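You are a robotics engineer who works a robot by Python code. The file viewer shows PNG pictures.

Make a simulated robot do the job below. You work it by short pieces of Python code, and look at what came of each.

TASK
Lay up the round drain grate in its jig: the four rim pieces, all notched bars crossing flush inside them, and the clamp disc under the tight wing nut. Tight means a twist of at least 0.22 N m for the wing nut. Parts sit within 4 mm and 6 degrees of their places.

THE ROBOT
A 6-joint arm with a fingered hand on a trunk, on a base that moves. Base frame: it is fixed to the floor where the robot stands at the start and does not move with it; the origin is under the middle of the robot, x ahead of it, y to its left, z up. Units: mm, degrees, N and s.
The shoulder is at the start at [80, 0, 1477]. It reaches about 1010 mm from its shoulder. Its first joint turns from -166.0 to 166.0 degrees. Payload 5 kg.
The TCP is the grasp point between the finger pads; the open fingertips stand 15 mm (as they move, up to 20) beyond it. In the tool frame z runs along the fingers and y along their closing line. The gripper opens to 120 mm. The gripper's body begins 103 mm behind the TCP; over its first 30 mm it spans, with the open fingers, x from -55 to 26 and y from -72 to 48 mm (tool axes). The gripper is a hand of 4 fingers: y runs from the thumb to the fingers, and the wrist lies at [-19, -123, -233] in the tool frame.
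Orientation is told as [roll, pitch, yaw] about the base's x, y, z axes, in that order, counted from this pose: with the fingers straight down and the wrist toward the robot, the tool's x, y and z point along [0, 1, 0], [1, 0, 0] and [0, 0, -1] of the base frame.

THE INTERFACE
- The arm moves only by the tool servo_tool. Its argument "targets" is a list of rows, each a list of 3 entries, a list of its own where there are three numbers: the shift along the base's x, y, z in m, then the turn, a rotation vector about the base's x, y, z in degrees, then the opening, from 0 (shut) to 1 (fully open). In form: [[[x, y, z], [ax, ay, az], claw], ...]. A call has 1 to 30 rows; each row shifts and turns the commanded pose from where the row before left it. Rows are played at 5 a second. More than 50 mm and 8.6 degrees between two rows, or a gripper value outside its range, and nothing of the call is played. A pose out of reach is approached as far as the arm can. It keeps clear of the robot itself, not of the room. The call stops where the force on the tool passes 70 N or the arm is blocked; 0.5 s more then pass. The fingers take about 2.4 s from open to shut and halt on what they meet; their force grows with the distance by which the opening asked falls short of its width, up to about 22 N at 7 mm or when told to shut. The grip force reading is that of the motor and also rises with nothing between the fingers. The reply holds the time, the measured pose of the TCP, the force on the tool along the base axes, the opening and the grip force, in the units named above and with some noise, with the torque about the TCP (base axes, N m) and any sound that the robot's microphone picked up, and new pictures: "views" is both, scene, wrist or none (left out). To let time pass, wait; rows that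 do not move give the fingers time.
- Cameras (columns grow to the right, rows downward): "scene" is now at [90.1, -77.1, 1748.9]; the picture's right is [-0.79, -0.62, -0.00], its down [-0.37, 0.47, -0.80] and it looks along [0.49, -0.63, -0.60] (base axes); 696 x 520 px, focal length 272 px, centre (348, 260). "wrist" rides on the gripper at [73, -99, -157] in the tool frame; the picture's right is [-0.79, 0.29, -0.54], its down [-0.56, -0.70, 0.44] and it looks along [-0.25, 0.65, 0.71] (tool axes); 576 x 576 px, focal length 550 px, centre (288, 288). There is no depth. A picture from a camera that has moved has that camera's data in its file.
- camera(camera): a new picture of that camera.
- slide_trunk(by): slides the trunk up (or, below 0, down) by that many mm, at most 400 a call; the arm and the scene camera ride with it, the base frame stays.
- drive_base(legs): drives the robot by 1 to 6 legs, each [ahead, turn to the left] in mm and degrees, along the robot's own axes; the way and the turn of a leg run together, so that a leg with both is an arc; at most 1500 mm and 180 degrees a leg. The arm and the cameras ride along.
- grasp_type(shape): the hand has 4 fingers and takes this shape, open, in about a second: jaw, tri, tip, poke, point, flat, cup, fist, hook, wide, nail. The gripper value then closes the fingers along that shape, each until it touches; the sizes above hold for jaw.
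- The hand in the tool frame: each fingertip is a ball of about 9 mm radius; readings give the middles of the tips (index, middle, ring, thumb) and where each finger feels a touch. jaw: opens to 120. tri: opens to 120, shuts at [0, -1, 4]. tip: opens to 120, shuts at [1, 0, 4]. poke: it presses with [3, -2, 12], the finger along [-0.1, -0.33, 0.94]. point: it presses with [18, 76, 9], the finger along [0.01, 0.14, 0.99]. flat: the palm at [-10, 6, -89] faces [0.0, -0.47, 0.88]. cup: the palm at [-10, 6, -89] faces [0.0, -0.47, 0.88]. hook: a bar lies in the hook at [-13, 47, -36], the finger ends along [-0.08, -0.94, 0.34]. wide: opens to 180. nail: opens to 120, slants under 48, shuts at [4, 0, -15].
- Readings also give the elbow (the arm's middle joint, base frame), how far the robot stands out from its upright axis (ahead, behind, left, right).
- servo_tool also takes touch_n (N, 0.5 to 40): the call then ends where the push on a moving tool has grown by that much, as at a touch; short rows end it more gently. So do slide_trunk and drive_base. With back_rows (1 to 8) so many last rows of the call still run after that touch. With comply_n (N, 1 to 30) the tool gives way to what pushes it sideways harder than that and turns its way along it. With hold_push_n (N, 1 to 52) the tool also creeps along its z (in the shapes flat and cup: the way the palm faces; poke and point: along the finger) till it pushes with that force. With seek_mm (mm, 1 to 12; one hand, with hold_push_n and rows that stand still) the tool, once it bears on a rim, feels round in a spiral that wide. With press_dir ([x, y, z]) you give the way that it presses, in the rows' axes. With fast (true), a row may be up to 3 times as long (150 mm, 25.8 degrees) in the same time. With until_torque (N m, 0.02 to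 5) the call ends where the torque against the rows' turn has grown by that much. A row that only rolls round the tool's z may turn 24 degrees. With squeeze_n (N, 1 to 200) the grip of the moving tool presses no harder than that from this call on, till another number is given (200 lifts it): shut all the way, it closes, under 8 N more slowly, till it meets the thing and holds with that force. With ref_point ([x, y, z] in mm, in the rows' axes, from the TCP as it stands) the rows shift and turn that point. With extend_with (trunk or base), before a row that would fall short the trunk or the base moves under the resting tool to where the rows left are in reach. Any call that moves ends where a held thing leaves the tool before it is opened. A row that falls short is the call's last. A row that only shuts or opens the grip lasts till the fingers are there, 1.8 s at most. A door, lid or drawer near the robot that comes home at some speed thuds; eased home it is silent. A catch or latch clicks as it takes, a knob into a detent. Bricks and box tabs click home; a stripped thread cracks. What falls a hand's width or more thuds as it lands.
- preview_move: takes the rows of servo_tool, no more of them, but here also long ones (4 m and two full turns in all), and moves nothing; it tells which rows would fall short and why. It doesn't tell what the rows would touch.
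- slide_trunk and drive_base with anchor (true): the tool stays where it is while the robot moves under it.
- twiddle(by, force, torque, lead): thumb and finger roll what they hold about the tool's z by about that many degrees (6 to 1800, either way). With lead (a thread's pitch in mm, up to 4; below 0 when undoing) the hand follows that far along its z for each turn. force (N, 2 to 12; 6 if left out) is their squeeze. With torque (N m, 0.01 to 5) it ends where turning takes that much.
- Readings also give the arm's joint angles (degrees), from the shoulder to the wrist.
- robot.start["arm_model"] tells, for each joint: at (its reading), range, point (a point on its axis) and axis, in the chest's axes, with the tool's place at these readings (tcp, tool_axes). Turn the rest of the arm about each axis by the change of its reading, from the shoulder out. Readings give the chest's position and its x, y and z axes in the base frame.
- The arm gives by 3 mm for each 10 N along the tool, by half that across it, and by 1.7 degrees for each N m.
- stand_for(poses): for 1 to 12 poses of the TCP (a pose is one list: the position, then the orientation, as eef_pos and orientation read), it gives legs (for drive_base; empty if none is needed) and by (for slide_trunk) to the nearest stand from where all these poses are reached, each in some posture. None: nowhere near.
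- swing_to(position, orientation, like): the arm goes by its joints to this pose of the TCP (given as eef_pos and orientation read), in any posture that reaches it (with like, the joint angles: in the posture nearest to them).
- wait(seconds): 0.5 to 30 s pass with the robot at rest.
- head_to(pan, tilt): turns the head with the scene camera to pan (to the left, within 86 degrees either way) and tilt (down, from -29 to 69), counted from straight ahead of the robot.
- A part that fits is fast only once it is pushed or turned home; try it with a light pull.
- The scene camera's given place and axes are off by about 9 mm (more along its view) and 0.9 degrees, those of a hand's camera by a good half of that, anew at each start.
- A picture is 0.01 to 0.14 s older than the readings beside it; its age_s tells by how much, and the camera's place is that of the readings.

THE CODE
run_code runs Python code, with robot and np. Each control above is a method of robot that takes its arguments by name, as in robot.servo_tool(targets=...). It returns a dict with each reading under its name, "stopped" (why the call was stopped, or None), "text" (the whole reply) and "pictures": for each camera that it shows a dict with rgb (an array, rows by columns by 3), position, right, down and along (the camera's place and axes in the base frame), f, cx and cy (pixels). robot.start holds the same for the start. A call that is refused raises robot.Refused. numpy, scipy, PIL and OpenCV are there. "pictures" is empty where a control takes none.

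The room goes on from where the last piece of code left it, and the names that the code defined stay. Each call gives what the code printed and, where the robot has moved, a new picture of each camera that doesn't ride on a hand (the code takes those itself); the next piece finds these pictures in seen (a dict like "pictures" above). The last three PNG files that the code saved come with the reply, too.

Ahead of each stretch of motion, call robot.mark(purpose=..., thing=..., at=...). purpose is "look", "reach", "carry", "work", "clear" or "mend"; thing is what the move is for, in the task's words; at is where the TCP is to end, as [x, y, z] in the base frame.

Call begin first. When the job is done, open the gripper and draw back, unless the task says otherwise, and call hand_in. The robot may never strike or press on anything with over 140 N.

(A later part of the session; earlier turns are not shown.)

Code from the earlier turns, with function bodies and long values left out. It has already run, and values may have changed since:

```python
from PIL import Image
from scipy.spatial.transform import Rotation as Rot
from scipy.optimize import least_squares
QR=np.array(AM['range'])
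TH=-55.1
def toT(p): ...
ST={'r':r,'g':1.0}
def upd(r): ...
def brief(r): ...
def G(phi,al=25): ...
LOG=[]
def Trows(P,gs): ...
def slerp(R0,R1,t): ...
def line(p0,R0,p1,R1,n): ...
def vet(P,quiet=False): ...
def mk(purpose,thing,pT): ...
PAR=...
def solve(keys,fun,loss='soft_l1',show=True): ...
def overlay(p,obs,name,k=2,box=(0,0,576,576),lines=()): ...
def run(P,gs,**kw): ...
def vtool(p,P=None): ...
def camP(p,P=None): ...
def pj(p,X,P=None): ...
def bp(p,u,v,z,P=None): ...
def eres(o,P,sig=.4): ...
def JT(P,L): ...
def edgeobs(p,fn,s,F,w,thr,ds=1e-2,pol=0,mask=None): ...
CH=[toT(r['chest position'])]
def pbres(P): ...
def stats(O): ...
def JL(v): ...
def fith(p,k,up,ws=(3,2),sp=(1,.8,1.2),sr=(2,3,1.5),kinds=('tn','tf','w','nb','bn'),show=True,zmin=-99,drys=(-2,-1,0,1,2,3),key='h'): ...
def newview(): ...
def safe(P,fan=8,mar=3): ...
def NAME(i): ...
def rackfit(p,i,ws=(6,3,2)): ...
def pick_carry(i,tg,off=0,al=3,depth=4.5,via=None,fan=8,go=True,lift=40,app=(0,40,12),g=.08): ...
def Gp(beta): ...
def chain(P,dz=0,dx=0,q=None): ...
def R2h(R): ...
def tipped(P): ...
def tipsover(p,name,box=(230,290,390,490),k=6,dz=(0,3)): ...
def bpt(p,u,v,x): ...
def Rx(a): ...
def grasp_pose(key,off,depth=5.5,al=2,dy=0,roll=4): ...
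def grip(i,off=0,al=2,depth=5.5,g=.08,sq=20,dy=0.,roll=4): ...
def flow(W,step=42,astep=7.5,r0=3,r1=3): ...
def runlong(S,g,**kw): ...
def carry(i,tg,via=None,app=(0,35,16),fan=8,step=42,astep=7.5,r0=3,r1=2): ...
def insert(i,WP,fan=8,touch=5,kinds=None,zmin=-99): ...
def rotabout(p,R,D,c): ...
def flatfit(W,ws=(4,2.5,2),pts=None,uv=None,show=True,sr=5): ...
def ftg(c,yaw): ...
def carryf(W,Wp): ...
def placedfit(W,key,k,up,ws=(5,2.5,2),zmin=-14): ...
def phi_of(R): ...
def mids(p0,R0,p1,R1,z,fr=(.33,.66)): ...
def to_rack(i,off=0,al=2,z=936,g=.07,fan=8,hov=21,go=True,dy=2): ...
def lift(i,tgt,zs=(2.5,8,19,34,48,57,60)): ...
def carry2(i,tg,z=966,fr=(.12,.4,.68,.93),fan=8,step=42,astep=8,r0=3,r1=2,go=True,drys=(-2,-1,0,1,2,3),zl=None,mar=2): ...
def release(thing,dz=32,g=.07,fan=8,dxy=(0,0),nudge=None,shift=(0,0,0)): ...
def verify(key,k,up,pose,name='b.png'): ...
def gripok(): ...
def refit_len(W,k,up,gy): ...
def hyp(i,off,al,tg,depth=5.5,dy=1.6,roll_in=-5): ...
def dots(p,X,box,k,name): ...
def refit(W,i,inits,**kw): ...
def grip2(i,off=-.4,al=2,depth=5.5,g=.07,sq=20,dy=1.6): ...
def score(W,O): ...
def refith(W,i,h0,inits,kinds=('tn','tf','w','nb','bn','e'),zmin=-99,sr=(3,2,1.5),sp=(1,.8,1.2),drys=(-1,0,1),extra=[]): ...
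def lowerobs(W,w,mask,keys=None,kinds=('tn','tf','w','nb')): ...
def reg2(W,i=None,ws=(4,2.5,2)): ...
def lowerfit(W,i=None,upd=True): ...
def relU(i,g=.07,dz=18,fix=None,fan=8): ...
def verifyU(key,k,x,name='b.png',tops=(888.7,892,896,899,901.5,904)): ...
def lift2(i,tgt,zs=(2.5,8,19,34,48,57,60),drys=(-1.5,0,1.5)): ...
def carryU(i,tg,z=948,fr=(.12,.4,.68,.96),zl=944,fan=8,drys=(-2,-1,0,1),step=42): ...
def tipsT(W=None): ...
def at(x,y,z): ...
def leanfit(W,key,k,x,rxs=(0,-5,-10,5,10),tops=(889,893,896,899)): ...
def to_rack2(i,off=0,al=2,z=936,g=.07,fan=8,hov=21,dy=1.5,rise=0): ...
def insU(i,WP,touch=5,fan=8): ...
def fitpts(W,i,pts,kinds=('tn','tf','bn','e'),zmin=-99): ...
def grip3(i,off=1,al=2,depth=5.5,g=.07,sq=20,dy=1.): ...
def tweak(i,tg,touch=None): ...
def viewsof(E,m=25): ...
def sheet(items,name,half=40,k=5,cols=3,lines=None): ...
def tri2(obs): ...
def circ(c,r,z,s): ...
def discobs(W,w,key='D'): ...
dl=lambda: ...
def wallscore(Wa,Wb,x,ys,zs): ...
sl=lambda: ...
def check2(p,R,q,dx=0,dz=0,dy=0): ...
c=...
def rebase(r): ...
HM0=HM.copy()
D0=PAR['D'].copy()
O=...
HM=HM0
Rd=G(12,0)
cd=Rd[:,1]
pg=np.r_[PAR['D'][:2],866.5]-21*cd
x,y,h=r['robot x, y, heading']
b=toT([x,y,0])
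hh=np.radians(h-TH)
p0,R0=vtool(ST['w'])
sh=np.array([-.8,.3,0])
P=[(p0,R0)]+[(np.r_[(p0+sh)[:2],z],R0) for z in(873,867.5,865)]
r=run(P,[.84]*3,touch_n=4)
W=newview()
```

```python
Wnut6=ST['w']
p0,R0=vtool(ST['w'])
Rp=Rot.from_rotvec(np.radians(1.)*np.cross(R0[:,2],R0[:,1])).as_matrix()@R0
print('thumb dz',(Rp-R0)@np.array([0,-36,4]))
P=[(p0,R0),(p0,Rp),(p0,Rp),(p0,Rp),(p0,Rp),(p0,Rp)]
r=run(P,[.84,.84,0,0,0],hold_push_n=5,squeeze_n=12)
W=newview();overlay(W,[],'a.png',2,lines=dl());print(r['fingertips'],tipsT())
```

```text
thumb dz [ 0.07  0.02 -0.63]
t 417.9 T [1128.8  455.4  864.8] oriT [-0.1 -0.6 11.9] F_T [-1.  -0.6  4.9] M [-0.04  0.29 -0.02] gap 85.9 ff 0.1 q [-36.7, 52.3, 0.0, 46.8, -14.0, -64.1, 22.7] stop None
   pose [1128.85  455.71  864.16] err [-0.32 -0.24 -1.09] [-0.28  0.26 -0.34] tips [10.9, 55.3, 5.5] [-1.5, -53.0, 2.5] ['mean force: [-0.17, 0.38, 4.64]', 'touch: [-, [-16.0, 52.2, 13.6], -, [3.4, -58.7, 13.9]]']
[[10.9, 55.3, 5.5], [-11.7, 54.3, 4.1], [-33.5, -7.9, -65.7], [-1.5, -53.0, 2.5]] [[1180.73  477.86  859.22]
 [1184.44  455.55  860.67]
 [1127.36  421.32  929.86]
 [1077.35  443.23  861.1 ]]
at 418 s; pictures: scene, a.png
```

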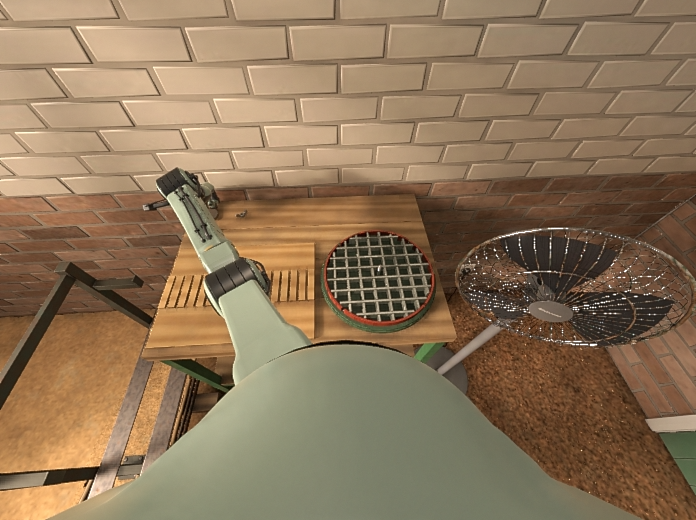

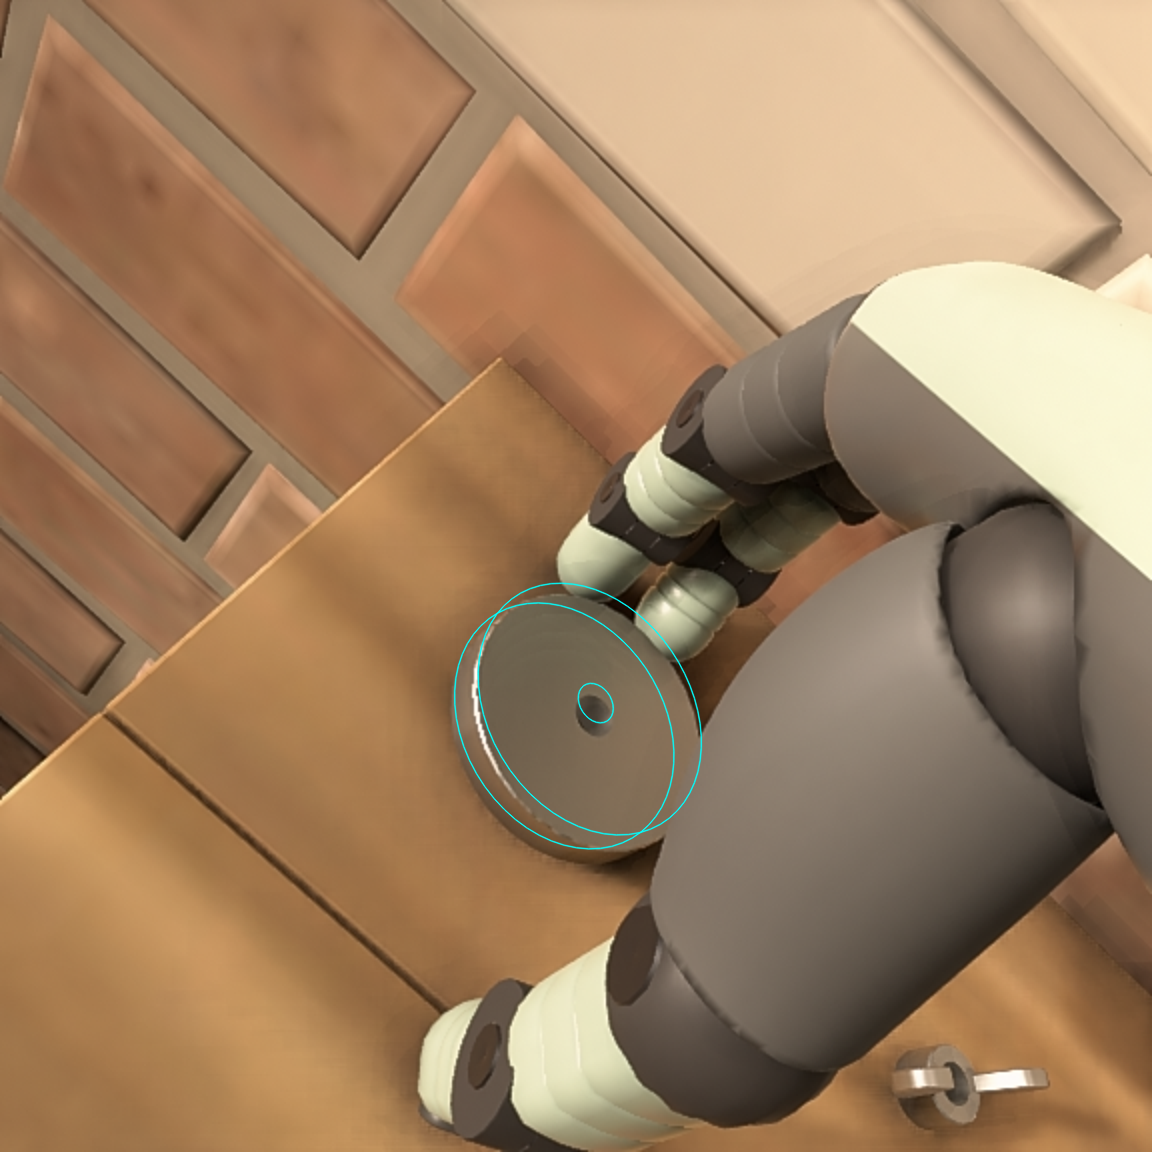

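```python
import inspect
W=newview();overlay(W,[],'a.png',k=1.6,lines=dl())
print(ST['r']['text'])
print(tipsT())
```

```text
clock: 417.9
eef_pos: [1019.3, -665.2, 864.8]
orientation: [-0.1, -0.6, -43.2]
contact_force: [-1.1, 0.5, 4.9]
mean force: [-0.17, 0.38, 4.64]
moment: [0.22, 0.2, -0.02]
finger_gap: 85.9
finger_force: 0.1
shape: tri
fingertips: [[10.9, 55.3, 5.5], [-11.7, 54.3, 4.1], [-33.5, -7.9, -65.7], [-1.5, -53.0, 2.5]]
touch: [-, [-16.0, 52.2, 13.6], -, [3.4, -58.7, 13.9]]
joint angles: [-36.7, 52.3, 0.0, 46.8, -14.0, -64.1, 22.7]
elbow: [599.8, -459.6, 1080.5]
joints allow a turn about the tool's z of: [30.0, -50.0]
trunk travel left (down, up): [-577.0, 263.0]
robot x, y, heading: [238.4, -262.7, -59.4]
stands out: [836.0, 296.0, 519.0, 338.0]
chest position: [238.7, -261.6, 1298.1]
chest axes: [[0.5126, -0.8586, 0.0007], [0.8586, 0.5126, 0.0005], [-0.0008, 0.0004, 1.0]]
head pan, tilt: [0.0, 55.0]
stops so far: 1
[[1180.73  477.86  859.22]
 [1184.44  455.55  860.67]
 [1127.36  421.32  929.86]
 [1077.35  443.23  861.1 ]]
at 418 s; pictures: a.png
```

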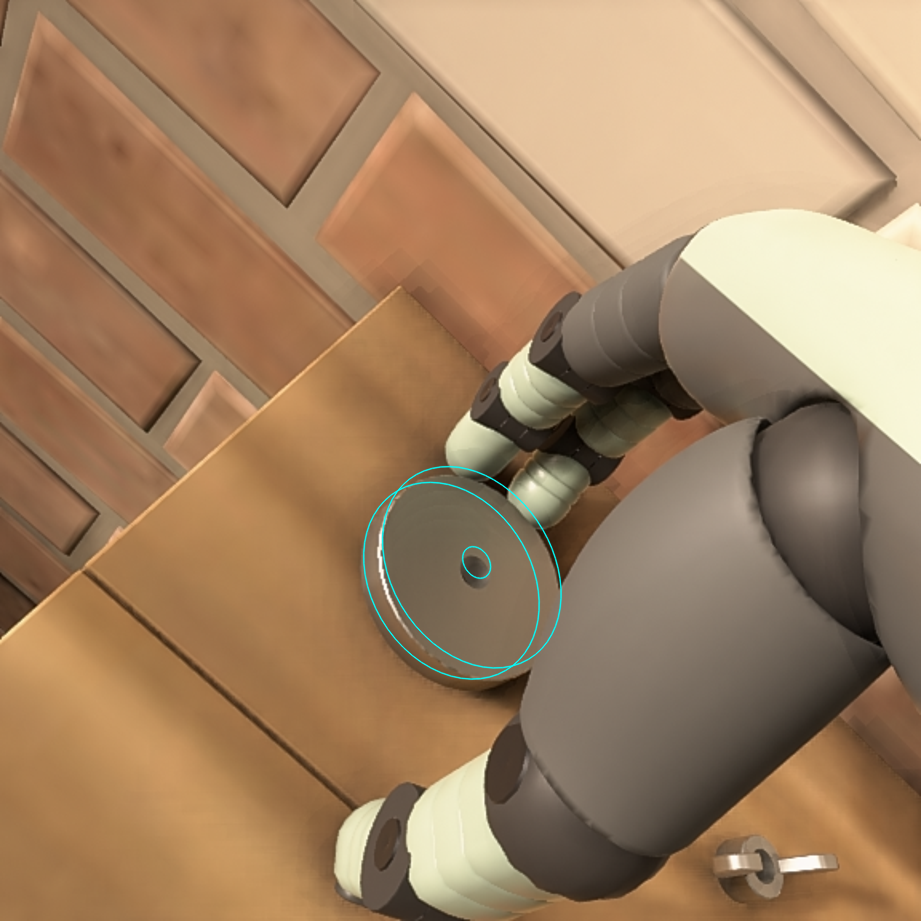

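```python
mk('reach','clamp disc',ST['pose'][0])
P=[ST['pose']]*8
r=run(P,[0]*7,hold_push_n=4.5,squeeze_n=12)
print(r['touch'],r['fingertips'],r.get('mean force'))
W=newview();overlay(W,[],'a.png',k=1.6,lines=dl());print(tipsT())
```

```text
t 419.8 T [1128.2  455.   864.8] oriT [-0.1 -0.5 11.9] F_T [-0.5  0.6  3.6] M [-0.01  0.2   0.01] gap 79.7 ff 0.0 q [-36.7, 52.4, 0.0, 46.9, -13.8, -64.2, 22.6] stop None
   pose [1128.49  455.52  865.01] err [-0.35 -0.19  0.85] [0.06 0.05 0.03] tips [10.9, 55.3, 5.5] [-0.3, -44.4, 2.4] ['mean force: [-1.37, 1.21, 4.6]', 'touch: [-, -, -, [4.3, -49.4, 14.0]]']
[None, None, None, [4.3, -49.4, 14.0]] [[10.9, 55.3, 5.5], [-11.3, 53.6, 5.3], [-33.5, -7.9, -65.7], [-0.3, -44.4, 2.4]] [-1.37, 1.21, 4.6]
[[1180.37  477.69  860.06]
 [1183.33  455.63  860.27]
 [1127.08  421.06  930.68]
 [1085.16  445.98  862.17]]
at 420 s; pictures: scene, a.png
```

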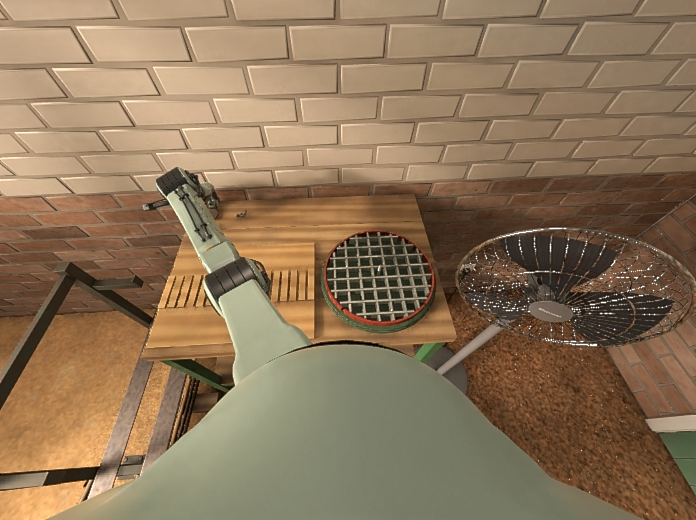

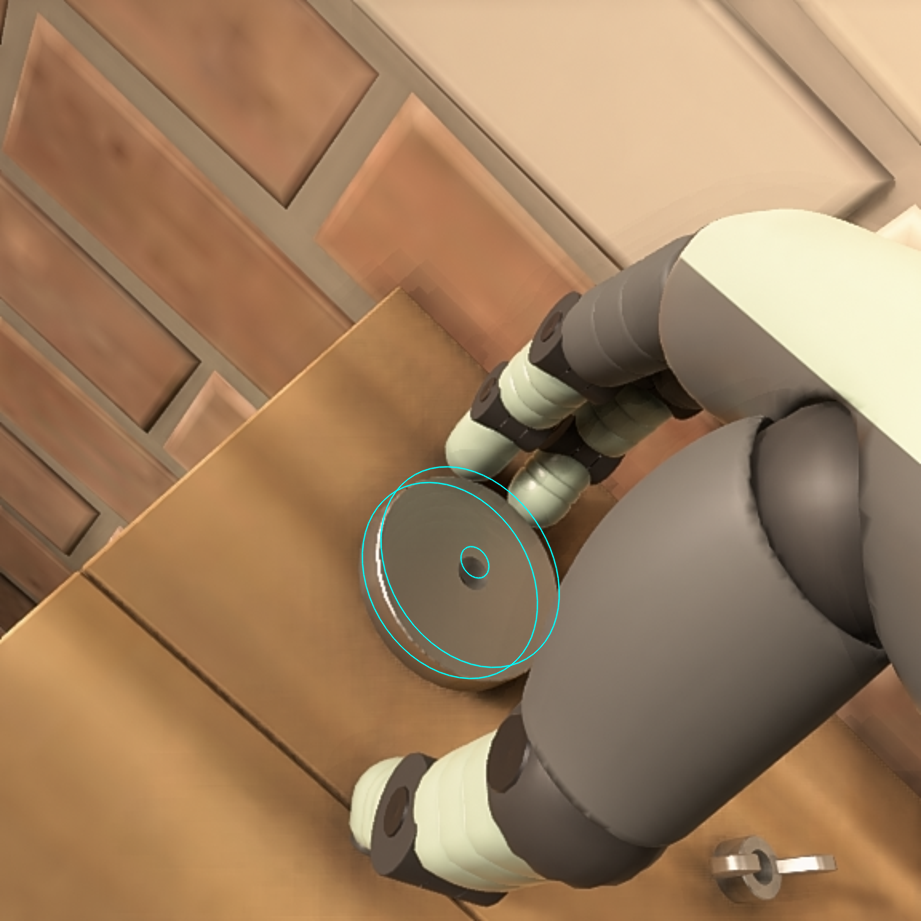

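```python
P=[ST['pose']]*13
r=run(P,[0]*12,hold_push_n=2,squeeze_n=12)
print(r['touch'],r['fingertips'],r.get('mean force'))
W=newview();overlay(W,[],'a.png',k=1.6,lines=dl());print(tipsT())
```

```text
t 423.7 T [1128.7  455.1  865.1] oriT [-0.3 -0.8 12. ] F_T [0.6 0.5 3.2] M [-0.03  0.08  0.02] gap 52.7 ff 11.7 q [-36.7, 52.2, 0.0, 47.2, -14.0, -64.2, 22.7] stop None
   pose [1129.01  455.27  864.94] err [ 0.52 -0.25 -0.07] [-0.08 -0.23  0.02] tips [11.2, 40.8, 4.6] [0.6, -26.1, 2.8] ['mean force: [0.94, -0.16, 2.42]', 'touch: [[8.7, 35.1, 4.8], [-10.3, 34.6, 5.1], -, [0.7, -20.1, 5.5]]']
[[8.7, 35.1, 4.8], [-10.3, 34.6, 5.1], None, [0.7, -20.1, 5.5]] [[11.2, 40.8, 4.6], [-12.2, 41.2, 5.7], [-33.7, -5.0, -77.7], [0.6, -26.1, 2.8]] [0.94, -0.16, 2.42]
[[1166.64  474.73  860.86]
 [1171.93  451.93  859.85]
 [1130.05  421.33  942.69]
 [1103.4   450.41  861.78]]
at 424 s; pictures: scene, a.png
```

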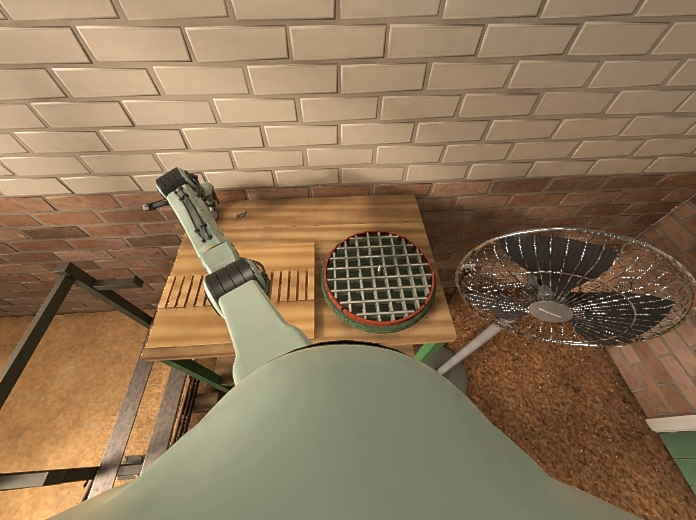

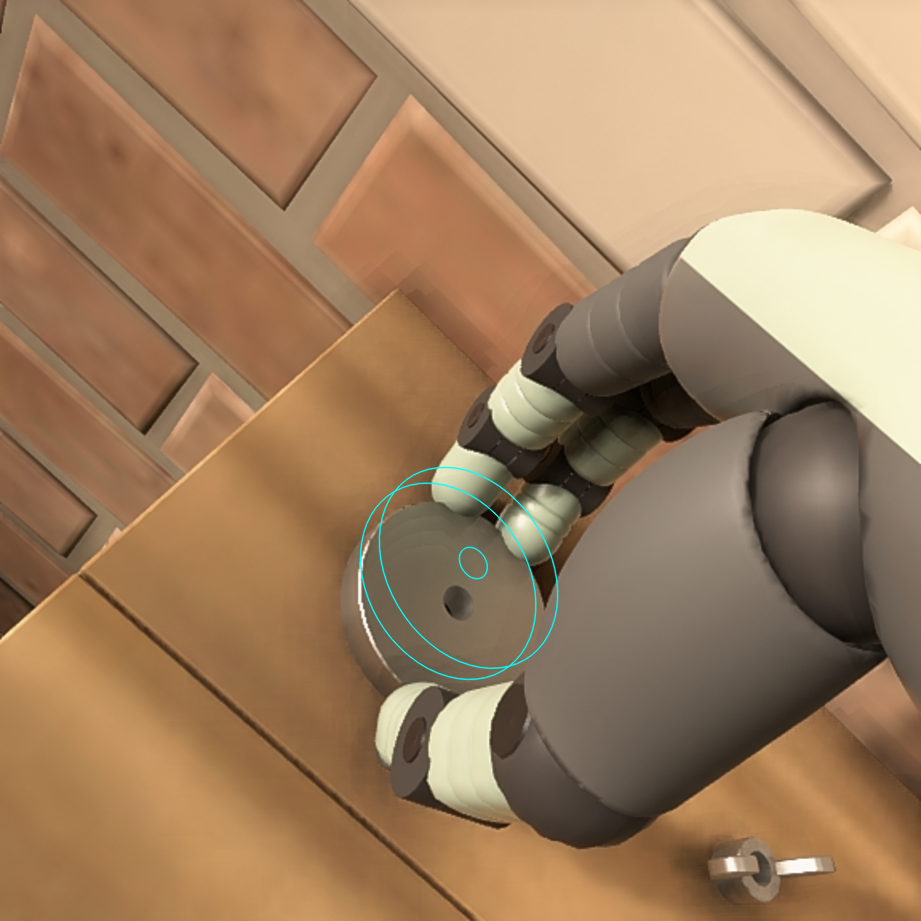

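```python
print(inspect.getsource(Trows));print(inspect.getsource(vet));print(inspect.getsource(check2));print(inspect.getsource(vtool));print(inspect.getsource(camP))
Wd0=W
# hand-frame disc model
def hd_pts(W,P,r,dz,s,key='Dh'):
    t,R=vtool(W);h=P[key];Rd=Rot.from_rotvec([h[3],h[4],0],degrees=True).as_matrix()
    s=np.asarray(s,float);loc=np.c_[r*np.cos(s),r*np.sin(s),dz+0*s]
    return (loc@Rd.T+h[:3])@R.T+t
t,R=vtool(W);print(t,R)
c=bp(W,np.array([458/1.6,603/1.6]),858.9) if True else None
print(c,R.T@(np.ravel(c)-t))
```

```text
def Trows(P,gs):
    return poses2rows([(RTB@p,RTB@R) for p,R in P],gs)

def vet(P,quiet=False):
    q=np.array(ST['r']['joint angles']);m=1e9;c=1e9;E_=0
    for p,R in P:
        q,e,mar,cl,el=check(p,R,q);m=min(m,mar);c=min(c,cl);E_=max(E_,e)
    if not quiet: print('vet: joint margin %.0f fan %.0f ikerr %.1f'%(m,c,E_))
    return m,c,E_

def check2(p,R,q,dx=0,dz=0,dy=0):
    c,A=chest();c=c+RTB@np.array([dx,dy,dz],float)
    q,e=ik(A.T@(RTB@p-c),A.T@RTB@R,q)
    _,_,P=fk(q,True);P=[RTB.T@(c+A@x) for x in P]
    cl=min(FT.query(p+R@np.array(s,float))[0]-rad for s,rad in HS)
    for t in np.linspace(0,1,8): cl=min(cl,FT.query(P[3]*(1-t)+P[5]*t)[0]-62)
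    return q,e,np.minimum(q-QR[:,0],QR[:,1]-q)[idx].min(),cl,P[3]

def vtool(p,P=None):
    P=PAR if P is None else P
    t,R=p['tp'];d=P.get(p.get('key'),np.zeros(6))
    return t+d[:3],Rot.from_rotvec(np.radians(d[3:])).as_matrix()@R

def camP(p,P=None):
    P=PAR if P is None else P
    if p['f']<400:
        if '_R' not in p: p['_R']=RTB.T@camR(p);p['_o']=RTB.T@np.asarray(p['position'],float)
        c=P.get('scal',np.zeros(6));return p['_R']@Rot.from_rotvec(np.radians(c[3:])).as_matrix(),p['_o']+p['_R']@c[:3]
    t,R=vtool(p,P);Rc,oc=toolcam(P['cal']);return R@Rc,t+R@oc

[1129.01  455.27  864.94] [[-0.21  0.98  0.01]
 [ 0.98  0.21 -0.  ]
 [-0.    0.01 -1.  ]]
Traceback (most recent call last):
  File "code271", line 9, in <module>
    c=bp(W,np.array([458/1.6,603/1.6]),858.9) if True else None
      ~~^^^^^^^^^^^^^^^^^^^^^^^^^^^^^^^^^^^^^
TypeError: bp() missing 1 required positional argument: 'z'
at 424 s; pictures: none, as the robot has not moved
```

```python
def bpl(W,uv,z):
    Rc,oc=camP(W);f=W['f']*(1+(PAR['cal'][6] if len(PAR['cal'])>6 else 0))
    sol=least_squares(lambda x:pj(W,np.array([[x[0],x[1],z]]))[0]-np.array(uv,float),vtool(W)[0][:2])
    return np.r_[sol.x,z]
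c=bpl(W,np.array([458/1.6,603/1.6]),858.7);t,R=vtool(W);print(c,R.T@(c-t))
PAR['D0']=PAR['D'].copy()
PAR['Dh']=np.r_[R.T@(c-t),0,0]
DR,DT,DHR=27.8,9.83,4.38
from PIL import ImageDraw
def polymask(polys,k=1.6):
    m=Image.new('L',(576,576),0);d=ImageDraw.Draw(m)
    for p in polys:d.polygon([(x/k,y/k) for x,y in p],fill=255)
    return np.array(m)>0
HMd=~polymask([[(425,500),(440,440),(560,300),(800,200),(921,250),(921,720),(650,860),(480,840),(370,770),(372,700),(400,678),(520,672),(520,640),(540,575),(510,565),(490,525),(450,520)]])
def dhobs(W,w,key='Dh'):
    F=W['rgb'].astype(float)*[.7,1,1];O=[]
    t,R=vtool(W);Rc,oc=camP(W);ol=R.T@(oc-t)-PAR[key][:3];a0=np.arctan2(ol[1],ol[0])
    for kd,fn,s in(('top',lambda P,s:hd_pts(W,P,DR,0,s,key),a0+np.linspace(1.6,2*np.pi-1.6,60)),
                   ('bot',lambda P,s:hd_pts(W,P,DR,DT,s,key),a0+np.linspace(-1.3,1.3,40)),
                   ('hole',lambda P,s:hd_pts(W,P,DHR,0,s,key),np.linspace(0,2*np.pi,20,endpoint=False))):
        o=edgeobs(W,fn,s,F,w,2.0,mask=HMd);o['kind']=kd;o['sig']=.5;o['neff']=8;O.append(o)
    return O
dhl=lambda W,key='Dh':[hd_pts(W,PAR,DR,0,np.linspace(0,6.3,60),key),hd_pts(W,PAR,DR,DT,np.linspace(0,6.3,60),key),hd_pts(W,PAR,DHR,0,np.linspace(0,6.3,30),key)]
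h0=PAR['Dh'].copy()
for w in (4,2.5):
    O=dhobs(W,w);solve(['Dh'],lambda P:[eres(o,P) for o in O]+[(P['Dh']-h0)/[5,5,1.5,1,1]])
overlay(W,O,'a.png',k=4,box=(190,280,400,480),lines=dhl(W))
```

```text
[1138.01  457.98  858.7 ] [0.8  9.28 6.37]
Dh [ 0.55  9.29  6.35  0.3  -0.11] +- [0.23 0.46 0.7  0.77 0.65]
cost 6.257070170349978 51
Dh [0.54 9.34 6.46 0.22 0.16] +- [0.23 0.45 0.69 0.72 0.6 ]
cost 5.494860855293393 53
at 424 s; pictures: a.png
```

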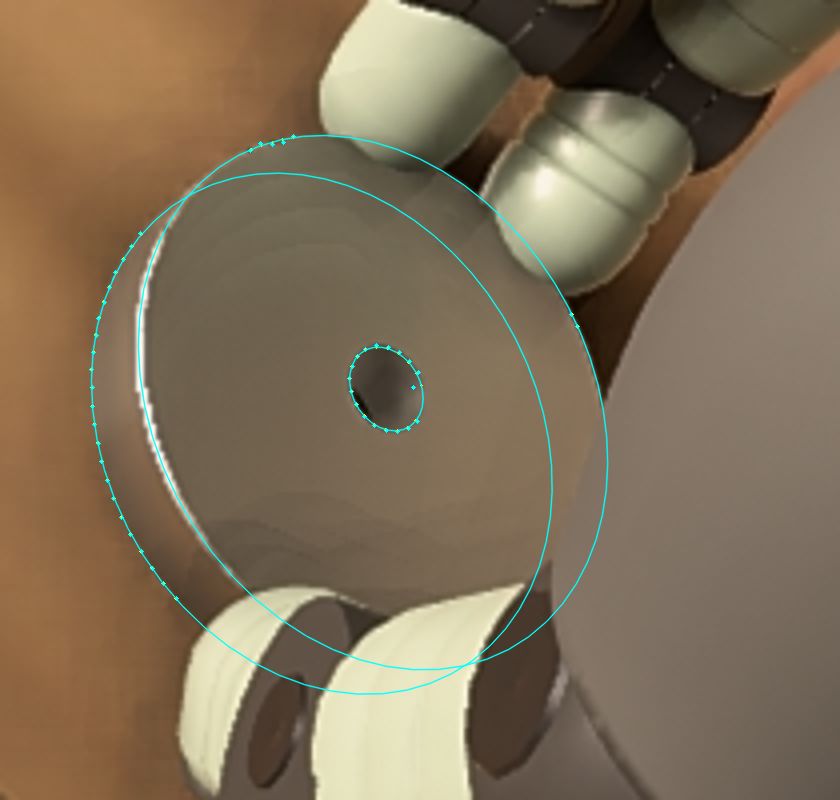

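```python
q0=ST['r']['joint angles']
Rv=lambda phi:G(phi,0)
print(np.round(Rv(12),2))
S=PAR['S']
for dz in (40,65,90,120,160):
    out=[]
    for ph in (12,0,-15):
        R=Rv(ph);res=[]
        for z in (950,905):
            p=np.array([S[0],S[1],z])-R@np.array([.5,9,0]);q,e,m,c,el=check2(p,R,[-65,50,0,70,0,-80,0],dz=dz);res.append((round(m),round(c),round(e,1)))
        out.append((ph,res))
    nn=[]
    for ph in (35,15,0):
        q,e,m,c,el=check2(np.array([1140.5,348.5,850]),Rv(ph),q0,dz=dz);nn.append((ph,round(m),round(e,1),round(q[3])))
    print(dz,out,nn)
```

```text
[[-0.21  0.98  0.  ]
 [ 0.98  0.21  0.  ]
 [ 0.    0.   -1.  ]]
40 [(12, [(42, 97, np.float64(0.0)), (45, 78, np.float64(0.0))]), (0, [(39, 121, np.float64(0.0)), (42, 104, np.float64(0.0))]), (-15, [(36, 130, np.float64(0.0)), (40, 128, np.float64(0.0))])] [(35, 3, np.float64(0.0), 26), (15, -1, np.float64(0.0), 30), (0, -157, np.float64(0.0), 304)]
65 [(12, [(44, 97, np.float64(0.0)), (48, 78, np.float64(0.0))]), (0, [(41, 121, np.float64(0.0)), (45, 104, np.float64(0.0))]), (-15, [(38, 130, np.float64(0.0)), (43, 128, np.float64(0.0))])] [(35, 3, np.float64(0.0), 22), (15, -1, np.float64(0.0), 26), (0, -4, np.float64(0.0), 24)]
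90 [(12, [(46, 97, np.float64(0.0)), (50, 78, np.float64(0.0))]), (0, [(43, 121, np.float64(0.0)), (47, 104, np.float64(0.0))]), (-15, [(41, 130, np.float64(0.0)), (43, 128, np.float64(0.0))])] [(35, 3, np.float64(0.0), 16), (15, -1, np.float64(0.0), 21), (0, -4, np.float64(0.0), 19)]
120 [(12, [(49, 97, np.float64(0.0)), (52, 78, np.float64(0.0))]), (0, [(46, 121, np.float64(0.0)), (49, 104, np.float64(0.0))]), (-15, [(43, 130, np.float64(0.0)), (43, 128, np.float64(0.0))])] [(35, 3, np.float64(0.0), 7), (15, -1, np.float64(0.0), 13), (0, -4, np.float64(0.0), 11)]
160 [(12, [(52, 97, np.float64(0.0)), (52, 78, np.float64(0.0))]), (0, [(49, 121, np.float64(0.0)), (49, 104, np.float64(0.0))]), (-15, [(43, 130, np.float64(0.0)), (43, 128, np.float64(0.0))])] [(35, -16, np.float64(5.5), -14), (15, -8, np.float64(0.0), -6), (0, -16, np.float64(1.9), -14)]
at 424 s; pictures: none, as the robot has not moved
```

```python
print(QR)
t,R=ST['pose']
for dz in (0,40,65,90,120):
  for ph in (12,0):
    q=np.array(q0);ms=[]
    R1=Rv(ph);p1=np.array([S[0],S[1],950])-R1@np.array([.5,9,0])
    path=line(t+[0,0,85],R,p1,R1,12)+[(p1-[0,0,45],R1)]
    for p,RR in path:
        q,e,m,c,el=check2(p,RR,q,dz=dz);ms.append(round(m))
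    print(dz,ph,ms,np.round(q),round(c))
```

```text
[[-164.  164.]
 [ -66.  124.]
 [   0.    0.]
 [   2.  147.]
 [-164.  164.]
 [-115.  115.]
 [-172.  172.]]
0 12 [-140, -128, -118, -109, -102, -95, -90, -85, -81, -79, -77, -77, -80] [ 68.  -8.   0. 227. 149. -46.  74.] 78
0 0 [-140, -128, -118, -110, -102, -95, -89, -84, -80, -77, -75, -74, -77] [ 65.  -6.   0. 224. 141. -43.  86.] 104
40 12 [-142, -130, -120, -112, -104, -98, -92, -87, -84, -81, -80, -80, -83] [ 68.  -4.   0. 230. 149. -40.  71.] 78
40 0 [-143, -131, -120, -112, -104, -97, -92, -87, -83, -79, -77, -77, -80] [ 65.  -1.   0. 227. 141. -36.  84.] 104
65 12 [-145, -132, -122, -113, -106, -99, -94, -89, -86, -83, -82, -82, -86] [ 68.  -2.   0. 233. 149. -36.  69.] 78
65 0 [-145, -132, -122, -114, -106, -99, -93, -88, -84, -81, -79, -79, -83] [ 65.   1.   0. 230. 141. -31.  83.] 104
90 12 [-147, -134, -124, -115, -108, -101, -96, -91, -88, -85, -84, -84, -88] [ 68.   0.   0. 235. 149. -31.  67.] 78
90 0 [-147, -135, -124, -116, -108, -101, -95, -91, -87, -84, -82, -81, -86] [ 65.   3.   0. 233. 141. -27.  81.] 104
120 12 [-151, -137, -127, -118, -111, -104, -99, -94, -91, -88, -87, -87, -92] [ 68.   2.   0. 239. 150. -27.  65.] 78
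120 0 [-151, -138, -127, -118, -111, -104, -98, -93, -89, -87, -85, -84, -89] [ 65.   5.   0. 236. 142. -22.  80.] 104
at 424 s; pictures: none, as the robot has not moved
```

```python
t,R=ST['pose']
print(check2(t,R,np.array(q0)))
for dz in (40,65,90):
  for ph in (12,0):
    q=np.array(q0);ms=[]
    R1=Rv(ph);p1=np.array([S[0],S[1],950])-R1@np.array([.5,9,0])
    for k in np.linspace(0,1,6): q,e,m,c,el=check2(t+[0,0,(20+dz)*k],R,q,dz=dz*k)
    path=line(t+[0,0,20+dz],R,p1,R1,24)+line(p1,R1,p1-[0,0,45],R1,3)
    for p,RR in path:
        q,e,m,c,el=check2(p,RR,q,dz=dz);ms.append(round(m))
    print(dz,ph,ms,np.round(q),round(c))
```

```text
(array([  5.86, -50.8 ,   0.  , 310.38, 109.26,  -1.22, 132.9 ]), np.float64(4.915964815039028e-13), np.float64(-163.3772004096494), 427.11462903038176, array([ 721.86,  226.6 , 1078.03]))
40 12 [-152, -144, -138, -132, -127, -122, -117, -113, -109, -105, -102, -98, -95, -93, -90, -88, -86, -84, -83, -82, -81, -80, -80, -80, -81, -82, -83] [ 68.  -4.   0. 230. 149. -40.  71.] 78
40 0 [-152, -144, -138, -132, -127, -122, -117, -113, -109, -105, -102, -98, -95, -92, -90, -87, -85, -83, -81, -80, -79, -78, -77, -77, -78, -79, -80] [ 65.  -1.   0. 227. 141. -36.  84.] 104
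65 12 [-152, -145, -138, -132, -127, -122, -118, -113, -109, -106, -102, -99, -96, -94, -91, -89, -87, -86, -84, -83, -82, -82, -82, -82, -83, -84, -86] [ 68.  -2.   0. 233. 149. -36.  69.] 78
65 0 [-152, -145, -138, -132, -127, -122, -118, -114, -110, -106, -102, -99, -96, -93, -91, -88, -86, -84, -83, -81, -80, -79, -79, -79, -80, -81, -83] [ 65.   1.   0. 230. 141. -31.  83.] 104
90 12 [-152, -145, -138, -133, -127, -123, -118, -114, -110, -107, -103, -100, -98, -95, -93, -91, -89, -87, -86, -85, -84, -84, -84, -84, -85, -87, -88] [ 68.   0.   0. 235. 149. -31.  67.] 78
90 0 [-152, -145, -138, -133, -128, -123, -118, -114, -110, -107, -103, -100, -97, -95, -92, -90, -88, -86, -85, -83, -82, -82, -81, -81, -82, -84, -86] [ 65.   3.   0. 233. 141. -27.  81.] 104
at 424 s; pictures: none, as the robot has not moved
```

```python
print(robot.start['arm_model'])
import types
def gl(f): 
    names=set()
    def walk(c):
        names.update(c.co_names)
        for k in c.co_consts:
            if isinstance(k,types.CodeType): walk(k)
    walk(f.__code__);return names
used={}
for n,f in list(globals().items()):
    if isinstance(f,types.FunctionType) and f.__globals__ is globals():
        for g in gl(f):
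            if g in ('q0','S','DR','DT','DHR','h0','Rv','O','c','t','R','P','W','out','nn','path','ms','bpl','polymask','q','e','m','el','k','p','r','w','f','dz','ph','res','z','p1','R1','RR'): used.setdefault(g,[]).append(n)
print(used)
```

```text
{'at': [100.76, 40.16, 0.0, 73.1, 40.62, -114.74, -83.63], 'range': [[-164.0, 164.0], [-66.0, 124.0], [0.0, 0.0], [2.0, 147.0], [-164.0, 164.0], [-115.0, 115.0], [-172.0, 172.0]], 'point': [[80.0, 0.3, 105.1], [80.0, 0.3, 0.1], [65.3, -77.1, -93.3], [25.5, -286.7, -286.0], [4.0, -399.9, -278.6], [-35.7, -608.5, -187.3], [6.5, -608.5, -243.2]], 'axis': [[0.0, -0.0002, -1.0], [-0.9824, 0.1866, -0.0001], [0.0, 0.0, 0.0], [-0.9824, 0.1866, -0.0001], [-0.1715, -0.9025, 0.3951], [-0.7937, -0.1111, -0.5981], [0.6019, -0.0002, -0.7986]], 'slides': [False, False, False, False, False, False, False], 'tcp': [87.3, -589.1, -420.3], 'tool_axes': [[0.0, 1.0, -0.0003], [1.0, 0.0, 0.0], [0.0, -0.0003, -1.0]]}
{'q0': ['fk'], 'DT': ['dhobs', 'dhl'], 'DR': ['dhobs', 'dhl'], 'DHR': ['dhobs', 'dhl']}
at 424 s; pictures: none, as the robot has not moved
```

```python
q0=np.array(robot.start['arm_model']['at'],float)
qc=np.array(ST['r']['joint angles']);t,R=ST['pose'];SS=PAR['S']
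print(check2(t,R,qc))
for dz in (40,65,90,120):
  for ph in (12,0):
    q=qc.copy();ms=[]
    R1=Rv(ph);p1=np.array([SS[0],SS[1],950])-R1@np.array([.5,9,0])
    for k in np.linspace(0,1,6): q,e,m,c,el=check2(t+[0,0,(20+dz)*k],R,q,dz=dz*k)
    path=line(t+[0,0,20+dz],R,p1,R1,8)+line(p1,R1,p1-[0,0,45],R1,2)
    for p,RR in path:
        q,e,m,c,el=check2(p,RR,q,dz=dz);ms.append(round(m))
    print(dz,ph,ms,np.round(q),round(c))
  nn=[]
  for ph in (35,15,0):
    q,e,m,c,el=check2(np.array([1140.5,348.5,850]),Rv(ph),qc,dz=dz);nn.append((ph,round(m),round(e,1),round(q[3])))
  print('   nut',nn)
```

```text
(array([-36.68,  52.  ,   0.  ,  47.55, -14.01, -64.31,  22.59]), np.float64(1.5259605822276815e-13), np.float64(45.550986326122114), 427.12479591128886, array([ 721.86,  226.6 , 1078.09]))
40 12 [37, 30, 24, 20, 16, 13, 9, 5, 9, 13] [  26.    5.    0.  128.   24. -102.  -30.] 78
40 0 [37, 30, 24, 20, 16, 13, 11, 8, 12, 16] [ 22.   3.   0. 131.  16. -99. -19.] 104
   nut [(35, 50, np.float64(0.0), 52), (15, 53, np.float64(0.0), 56), (0, 50, np.float64(0.0), 54)]
65 12 [38, 31, 26, 22, 19, 16, 13, 10, 13, 17] [ 26.   3.   0. 125.  24. -98. -32.] 78
65 0 [37, 30, 25, 22, 19, 17, 15, 13, 17, 19] [ 22.   0.   0. 128.  15. -94. -20.] 104
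   nut [(35, 46, np.float64(0.0), 48), (15, 50, np.float64(0.0), 52), (0, 48, np.float64(0.0), 50)]
90 12 [38, 32, 27, 24, 21, 19, 17, 14, 17, 21] [ 26.   1.   0. 123.  24. -94. -34.] 78
90 0 [38, 31, 27, 23, 21, 20, 18, 17, 19, 22] [ 22.  -1.   0. 125.  15. -90. -21.] 104
   nut [(35, 40, np.float64(0.0), 42), (15, 45, np.float64(0.0), 47), (0, 43, np.float64(0.0), 45)]
120 12 [38, 33, 29, 26, 24, 23, 21, 19, 22, 26] [ 26.  -1.   0. 119.  24. -89. -36.] 78
120 0 [38, 32, 28, 26, 24, 24, 21, 20, 22, 25] [ 22.  -3.   0. 122.  15. -85. -23.] 104
   nut [(35, 31, np.float64(0.0), 33), (15, 37, np.float64(0.0), 39), (0, 34, np.float64(0.0), 36)]
at 424 s; pictures: none, as the robot has not moved
```

```python
t,R=ST['pose']
mk('carry','clamp disc',[SS[0]-9,SS[1],904])
P=[(t,R)]+[(t+[-a,0,b],R) for a,b in ((0,3),(.5,9),(1.5,16),(2.5,20))]
r=run(P,[0]*4,squeeze_n=12)
print(r['touch'],r['fingertips'])
W=newview();h0=PAR['Dh'].copy();PAR['Dh_tab']=h0.copy()
for w in (4,2.5):
    O=dhobs(W,w);solve(['Dh'],lambda P:[eres(o,P) for o in O]+[(P['Dh']-h0)/[5,5,1.5,3,3]])
overlay(W,O,'a.png',k=4,box=(190,280,400,480),lines=dhl(W,'Dh_tab'))
```

```text
t 425.0 T [1128.   454.5  881.5] oriT [-0.3 -0.9 12. ] F_T [ 0.2  0.3 -0.3] M [-0.01  0.03 -0.04] gap 30.3 ff 0.0 q [-36.7, 52.1, 0.0, 50.1, -13.8, -66.8, 22.0] stop stopped in row 4: the held thing left the tool; the commanded pose is now the measured one
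   pose [1128.14  454.6   881.03] err [ 1.62 -0.67 -3.91] [ 0.01 -0.09 -0.05] tips [11.0, 28.8, 4.9] [0.4, -20.0, 3.4] ['stopped in row 4: the held thing left the tool; the commanded pose is now the measured one']
Traceback (most recent call last):
  File "code278", line 5, in <module>
    print(r['touch'],r['fingertips'])
          ~^^^^^^^^^
KeyError: 'touch'
at 425 s; pictures: scene
```

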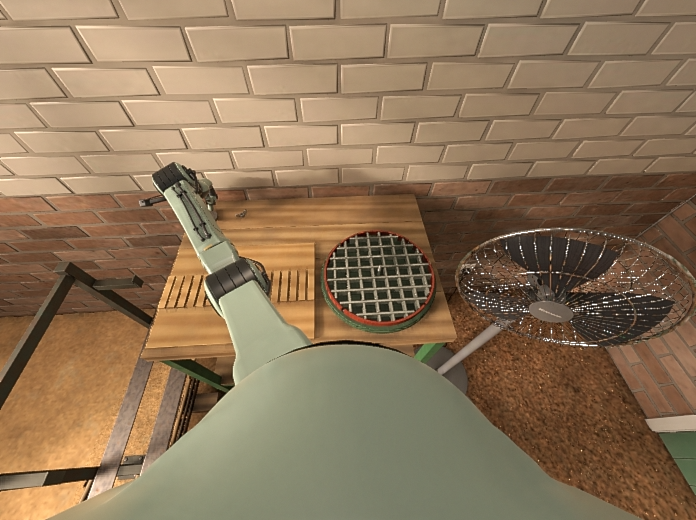

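```python
W=newview()
t0,R0=vtool(Wd0);cD=t0+R0@PAR['Dh'][:3];PAR['D'][:2]=cD[:2];print(PAR['D'])
overlay(W,[],'a.png',k=1.6,lines=dl());print(tipsT());print(ST['r']['text'])
```

```text
[1138.12  457.74  858.7    27.8     9.83    4.38]
[[1154.09  471.31  876.6 ]
 [1159.26  449.41  876.49]
 [1124.07  420.23  946.26]
 [1108.54  450.8   877.39]]
clock: 425.0
eef_pos: [1018.1, -665.1, 881.5]
orientation: [-0.3, -0.9, -43.1]
contact_force: [0.4, 0.0, -0.3]
moment: [0.02, 0.03, -0.04]
finger_gap: 30.3
finger_force: 0.0
shape: tri
fingertips: [[11.0, 28.8, 4.9], [-11.5, 29.3, 5.1], [-33.0, -10.1, -65.2], [0.4, -20.0, 3.4]]
joint angles: [-36.7, 52.1, 0.0, 50.1, -13.8, -66.8, 22.0]
elbow: [599.2, -461.4, 1074.7]
joints allow a turn about the tool's z of: [30.0, -50.0]
trunk travel left (down, up): [-577.0, 263.0]
robot x, y, heading: [236.8, -262.9, -59.0]
stands out: [823.0, 296.0, 518.0, 338.0]
chest position: [240.0, -261.8, 1297.4]
chest axes: [[0.5127, -0.8586, -0.0003], [0.8586, 0.5127, 0.0], [0.0002, -0.0002, 1.0]]
head pan, tilt: [0.0, 55.0]
stops so far: 1
stopped in row 4: the held thing left the tool; the commanded pose is now the measured one
at 426 s; pictures: a.png
```

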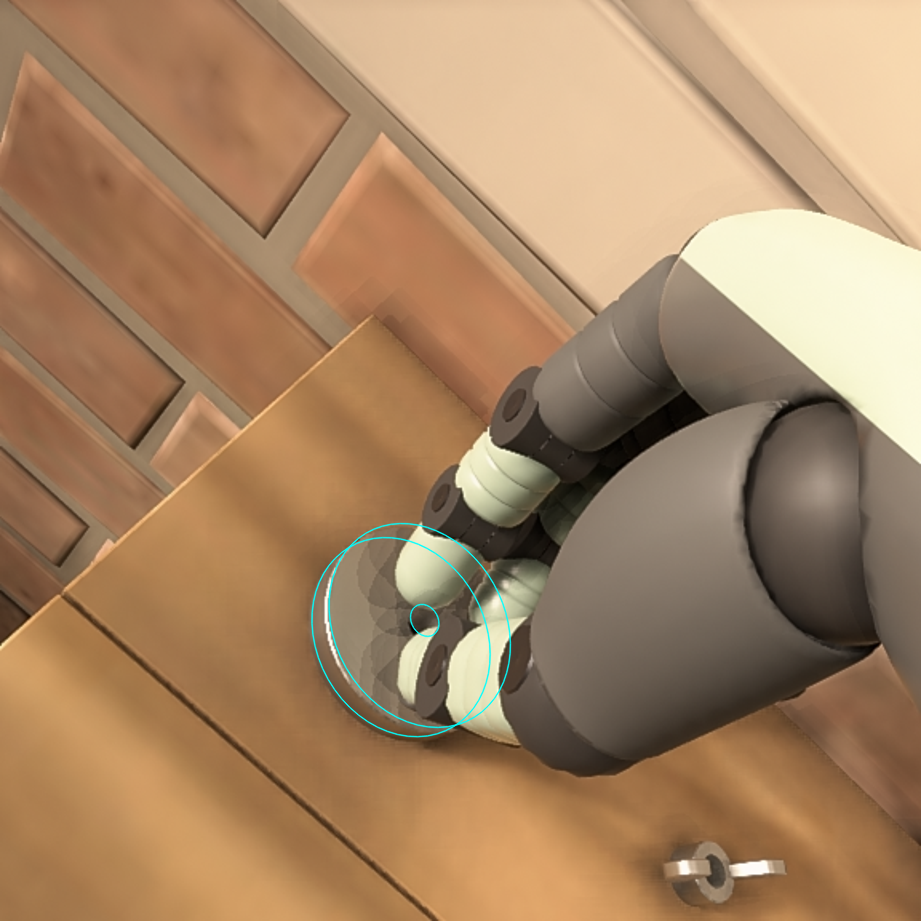

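```python
seen_=set()
for i,p in enumerate(LOG):
    r=p.get('r')
    if r is None: continue
    if r.get('shape') in('nail','tip','wide'):
        key=(r['shape'],r['finger_gap'],str(r.get('touch')))
        if key in seen_: continue
        seen_.add(key)
        print(i,p.get('key'),r['shape'],r['clock'],r['finger_gap'],r['finger_force'],r['fingertips'][0],r['fingertips'][3],r.get('touch'))
from collections import Counter
print(Counter(p['r'].get('shape') for p in LOG if 'r' in p))
print(JT if 'JT' in globals() else None); print(JL)
```

```text
0 None tip 18.0 112.7 0.0 [1.0, 68.2, 2.6] [0.0, -69.7, 2.2] None
1 v4 tip 20.7 34.7 0.1 [0.2, 27.0, 5.3] [-0.3, -26.9, 3.8] None
2 v5 tip 23.2 10.7 22.4 [5.9, 10.3, 3.2] [1.4, -7.0, 1.2] [[4.5, 3.4, 2.0], None, None, [1.6, -0.5, 0.9]]
3 v6 tip 24.1 8.3 10.4 [3.2, 9.5, 3.3] [-0.1, -9.5, 2.9] [[2.4, 3.9, 4.1], None, None, [1.4, -1.4, 2.0]]
4 v7 tip 26.0 8.5 13.8 [3.2, 9.5, 3.3] [1.2, -8.8, 2.7] [[2.4, 3.9, 4.0], None, None, [1.0, -1.3, 1.7]]
5 v8 tip 27.2 6.4 13.1 [2.0, 11.2, 4.2] [1.5, -7.8, 2.3] [[2.5, 3.5, 3.7], None, None, [0.9, 0.0, 1.8]]
6 v9 tip 28.6 6.4 14.3 [2.0, 11.2, 4.2] [1.5, -7.8, 2.3] [[1.8, 3.3, 4.4], None, None, [1.0, 0.4, 2.1]]
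7 v10 tip 30.6 6.1 14.6 [2.3, 10.5, 3.7] [1.0, -7.6, 2.9] [[3.4, 4.8, 6.2], None, None, [0.6, -0.1, 1.3]]
8 v11 tip 32.9 41.2 0.0 [-0.1, 31.5, 5.0] [0.6, -32.3, 3.0] None
9 v12 tip 35.3 14.5 0.0 [1.9, 17.1, 5.2] [-0.3, -16.4, 3.7] None
10 v13 tip 37.6 0.1 13.6 [3.0, 8.5, 5.2] [0.2, -9.1, 3.2] [[2.2, 2.3, 5.9], None, None, [1.0, -1.8, 2.8]]
11 v14 tip 41.7 0.1 13.8 [3.0, 8.5, 5.2] [0.2, -9.1, 3.2] [[1.8, 2.1, 5.7], None, None, [1.2, -2.8, 3.2]]
12 v15 tip 43.2 0.0 14.0 [2.6, 8.8, 5.0] [-1.1, -8.2, 3.1] [[1.6, 3.4, 4.6], None, None, [0.1, -2.1, 2.8]]
13 v16 tip 44.8 0.0 13.8 [2.6, 8.8, 5.0] [0.1, -9.2, 3.5] [[2.6, 2.8, 5.1], None, None, [1.3, -2.4, 4.0]]
14 v17 tip 45.8 0.0 14.5 [3.4, 8.6, 5.1] [0.1, -9.2, 3.5] [[1.9, 1.7, 5.0], None, None, [1.0, -2.1, 3.7]]
15 v18 tip 47.2 0.0 14.1 [3.4, 8.6, 5.1] [0.1, -9.2, 3.5] [[3.3, 3.8, 6.3], None, None, [0.6, -1.4, 3.6]]
53 v56 nail 138.5 115.8 0.0 [0.8, 67.9, 3.3] [0.3, -68.6, 2.5] None
54 v57 nail 140.6 38.8 2.8 [2.1, 27.4, -14.3] [3.0, -31.0, -16.0] None
61 v64 nail 162.0 33.0 0.0 [4.7, 25.9, -15.6] [3.0, -26.4, -15.3] None
62 v65 nail 163.8 34.1 0.1 [2.0, 25.5, -15.2] [3.0, -26.4, -15.3] [[-0.1, 21.3, -5.8], None, None, None]
63 v66 nail 166.1 28.9 7.9 [3.9, 24.3, -14.8] [3.3, -17.9, -17.4] [[-2.3, 19.3, -6.8], None, None, [3.4, -10.1, -12.0]]
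64 v67 nail 168.9 25.8 8.4 [4.6, 22.4, -15.3] [4.8, -17.9, -18.2] [[-2.0, 16.8, -8.8], None, None, [2.7, -10.0, -11.5]]
65 v68 nail 170.2 22.8 10.0 [3.5, 21.7, -14.3] [3.7, -18.4, -16.6] [[-1.1, 13.5, -7.5], None, None, [-1.1, -10.9, -7.1]]
66 v69 nail 172.6 32.4 0.0 [3.0, 25.8, -14.4] [3.4, -24.9, -17.0] None
67 v70 nail 174.8 19.1 9.7 [5.0, 18.2, -15.4] [3.9, -21.5, -17.9] [[0.7, 12.4, -8.5], None, None, [-0.4, -12.7, -8.9]]
68 v71 nail 176.1 17.4 9.9 [4.2, 16.7, -14.7] [2.2, -20.7, -16.0] [[-0.9, 11.5, -7.0], None, None, [-2.0, -13.9, -7.0]]
70 v73 nail 176.6 17.4 9.3 [4.2, 16.7, -14.7] [2.2, -20.7, -16.0] [[-0.8, 11.2, -7.6], None, None, [-1.5, -13.6, -5.5]]
71 v74 nail 181.8 17.3 10.5 [4.2, 16.7, -14.7] [3.6, -20.8, -16.0] [[-1.4, 10.5, -7.0], None, None, [-2.5, -14.3, -5.6]]
72 v75 nail 183.3 17.4 10.1 [4.2, 16.7, -14.7] [3.6, -20.8, -16.0] [[-0.7, 10.6, -7.2], None, None, [-1.2, -13.7, -5.9]]
73 v76 nail 185.7 35.4 0.0 [3.1, 27.2, -14.2] [2.6, -28.9, -16.5] None
Counter({'tri': 145, 'tip': 16, 'nail': 15})
<function JT at 0x7f4f073e0680>
<function JL at 0x7f4f0770aac0>
at 426 s; pictures: none, as the robot has not moved
```

```python
mk('mend','clamp disc',[1138,458,855])
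r=upd(robot.grasp_type(shape='nail'));brief(r);print(r['fingertips'])
W=newview();ST['pose']=W['tp']
HMo=~polymask([[(420,470),(430,400),(560,270),(800,180),(921,230),(921,720),(650,921),(300,921),(310,820),(520,700),(520,640),(560,560),(480,500)]])
overlay(W,[],'a.png',k=1.6,lines=dl());print(tipsT())
```

```text
t 426.9 T [1128.   454.3  881.9] oriT [-0.3 -0.9 12. ] F_T [-0.  -1.1  0.9] M [-0.01 -0.    0.  ] gap 111.4 ff 0.1 q [-36.7, 52.1, 0.0, 50.2, -13.8, -66.8, 22.0] stop None
[[1.8, 67.2, 3.7], [-12.1, -5.1, -53.2], [-32.8, -8.6, -64.9], [-0.5, -65.9, 4.6]]
[[1193.65  470.3   878.98]
 [1124.89  441.69  934.76]
 [1125.57  420.71  946.47]
 [1063.96  440.39  875.95]]
at 427 s; pictures: scene, a.png
```

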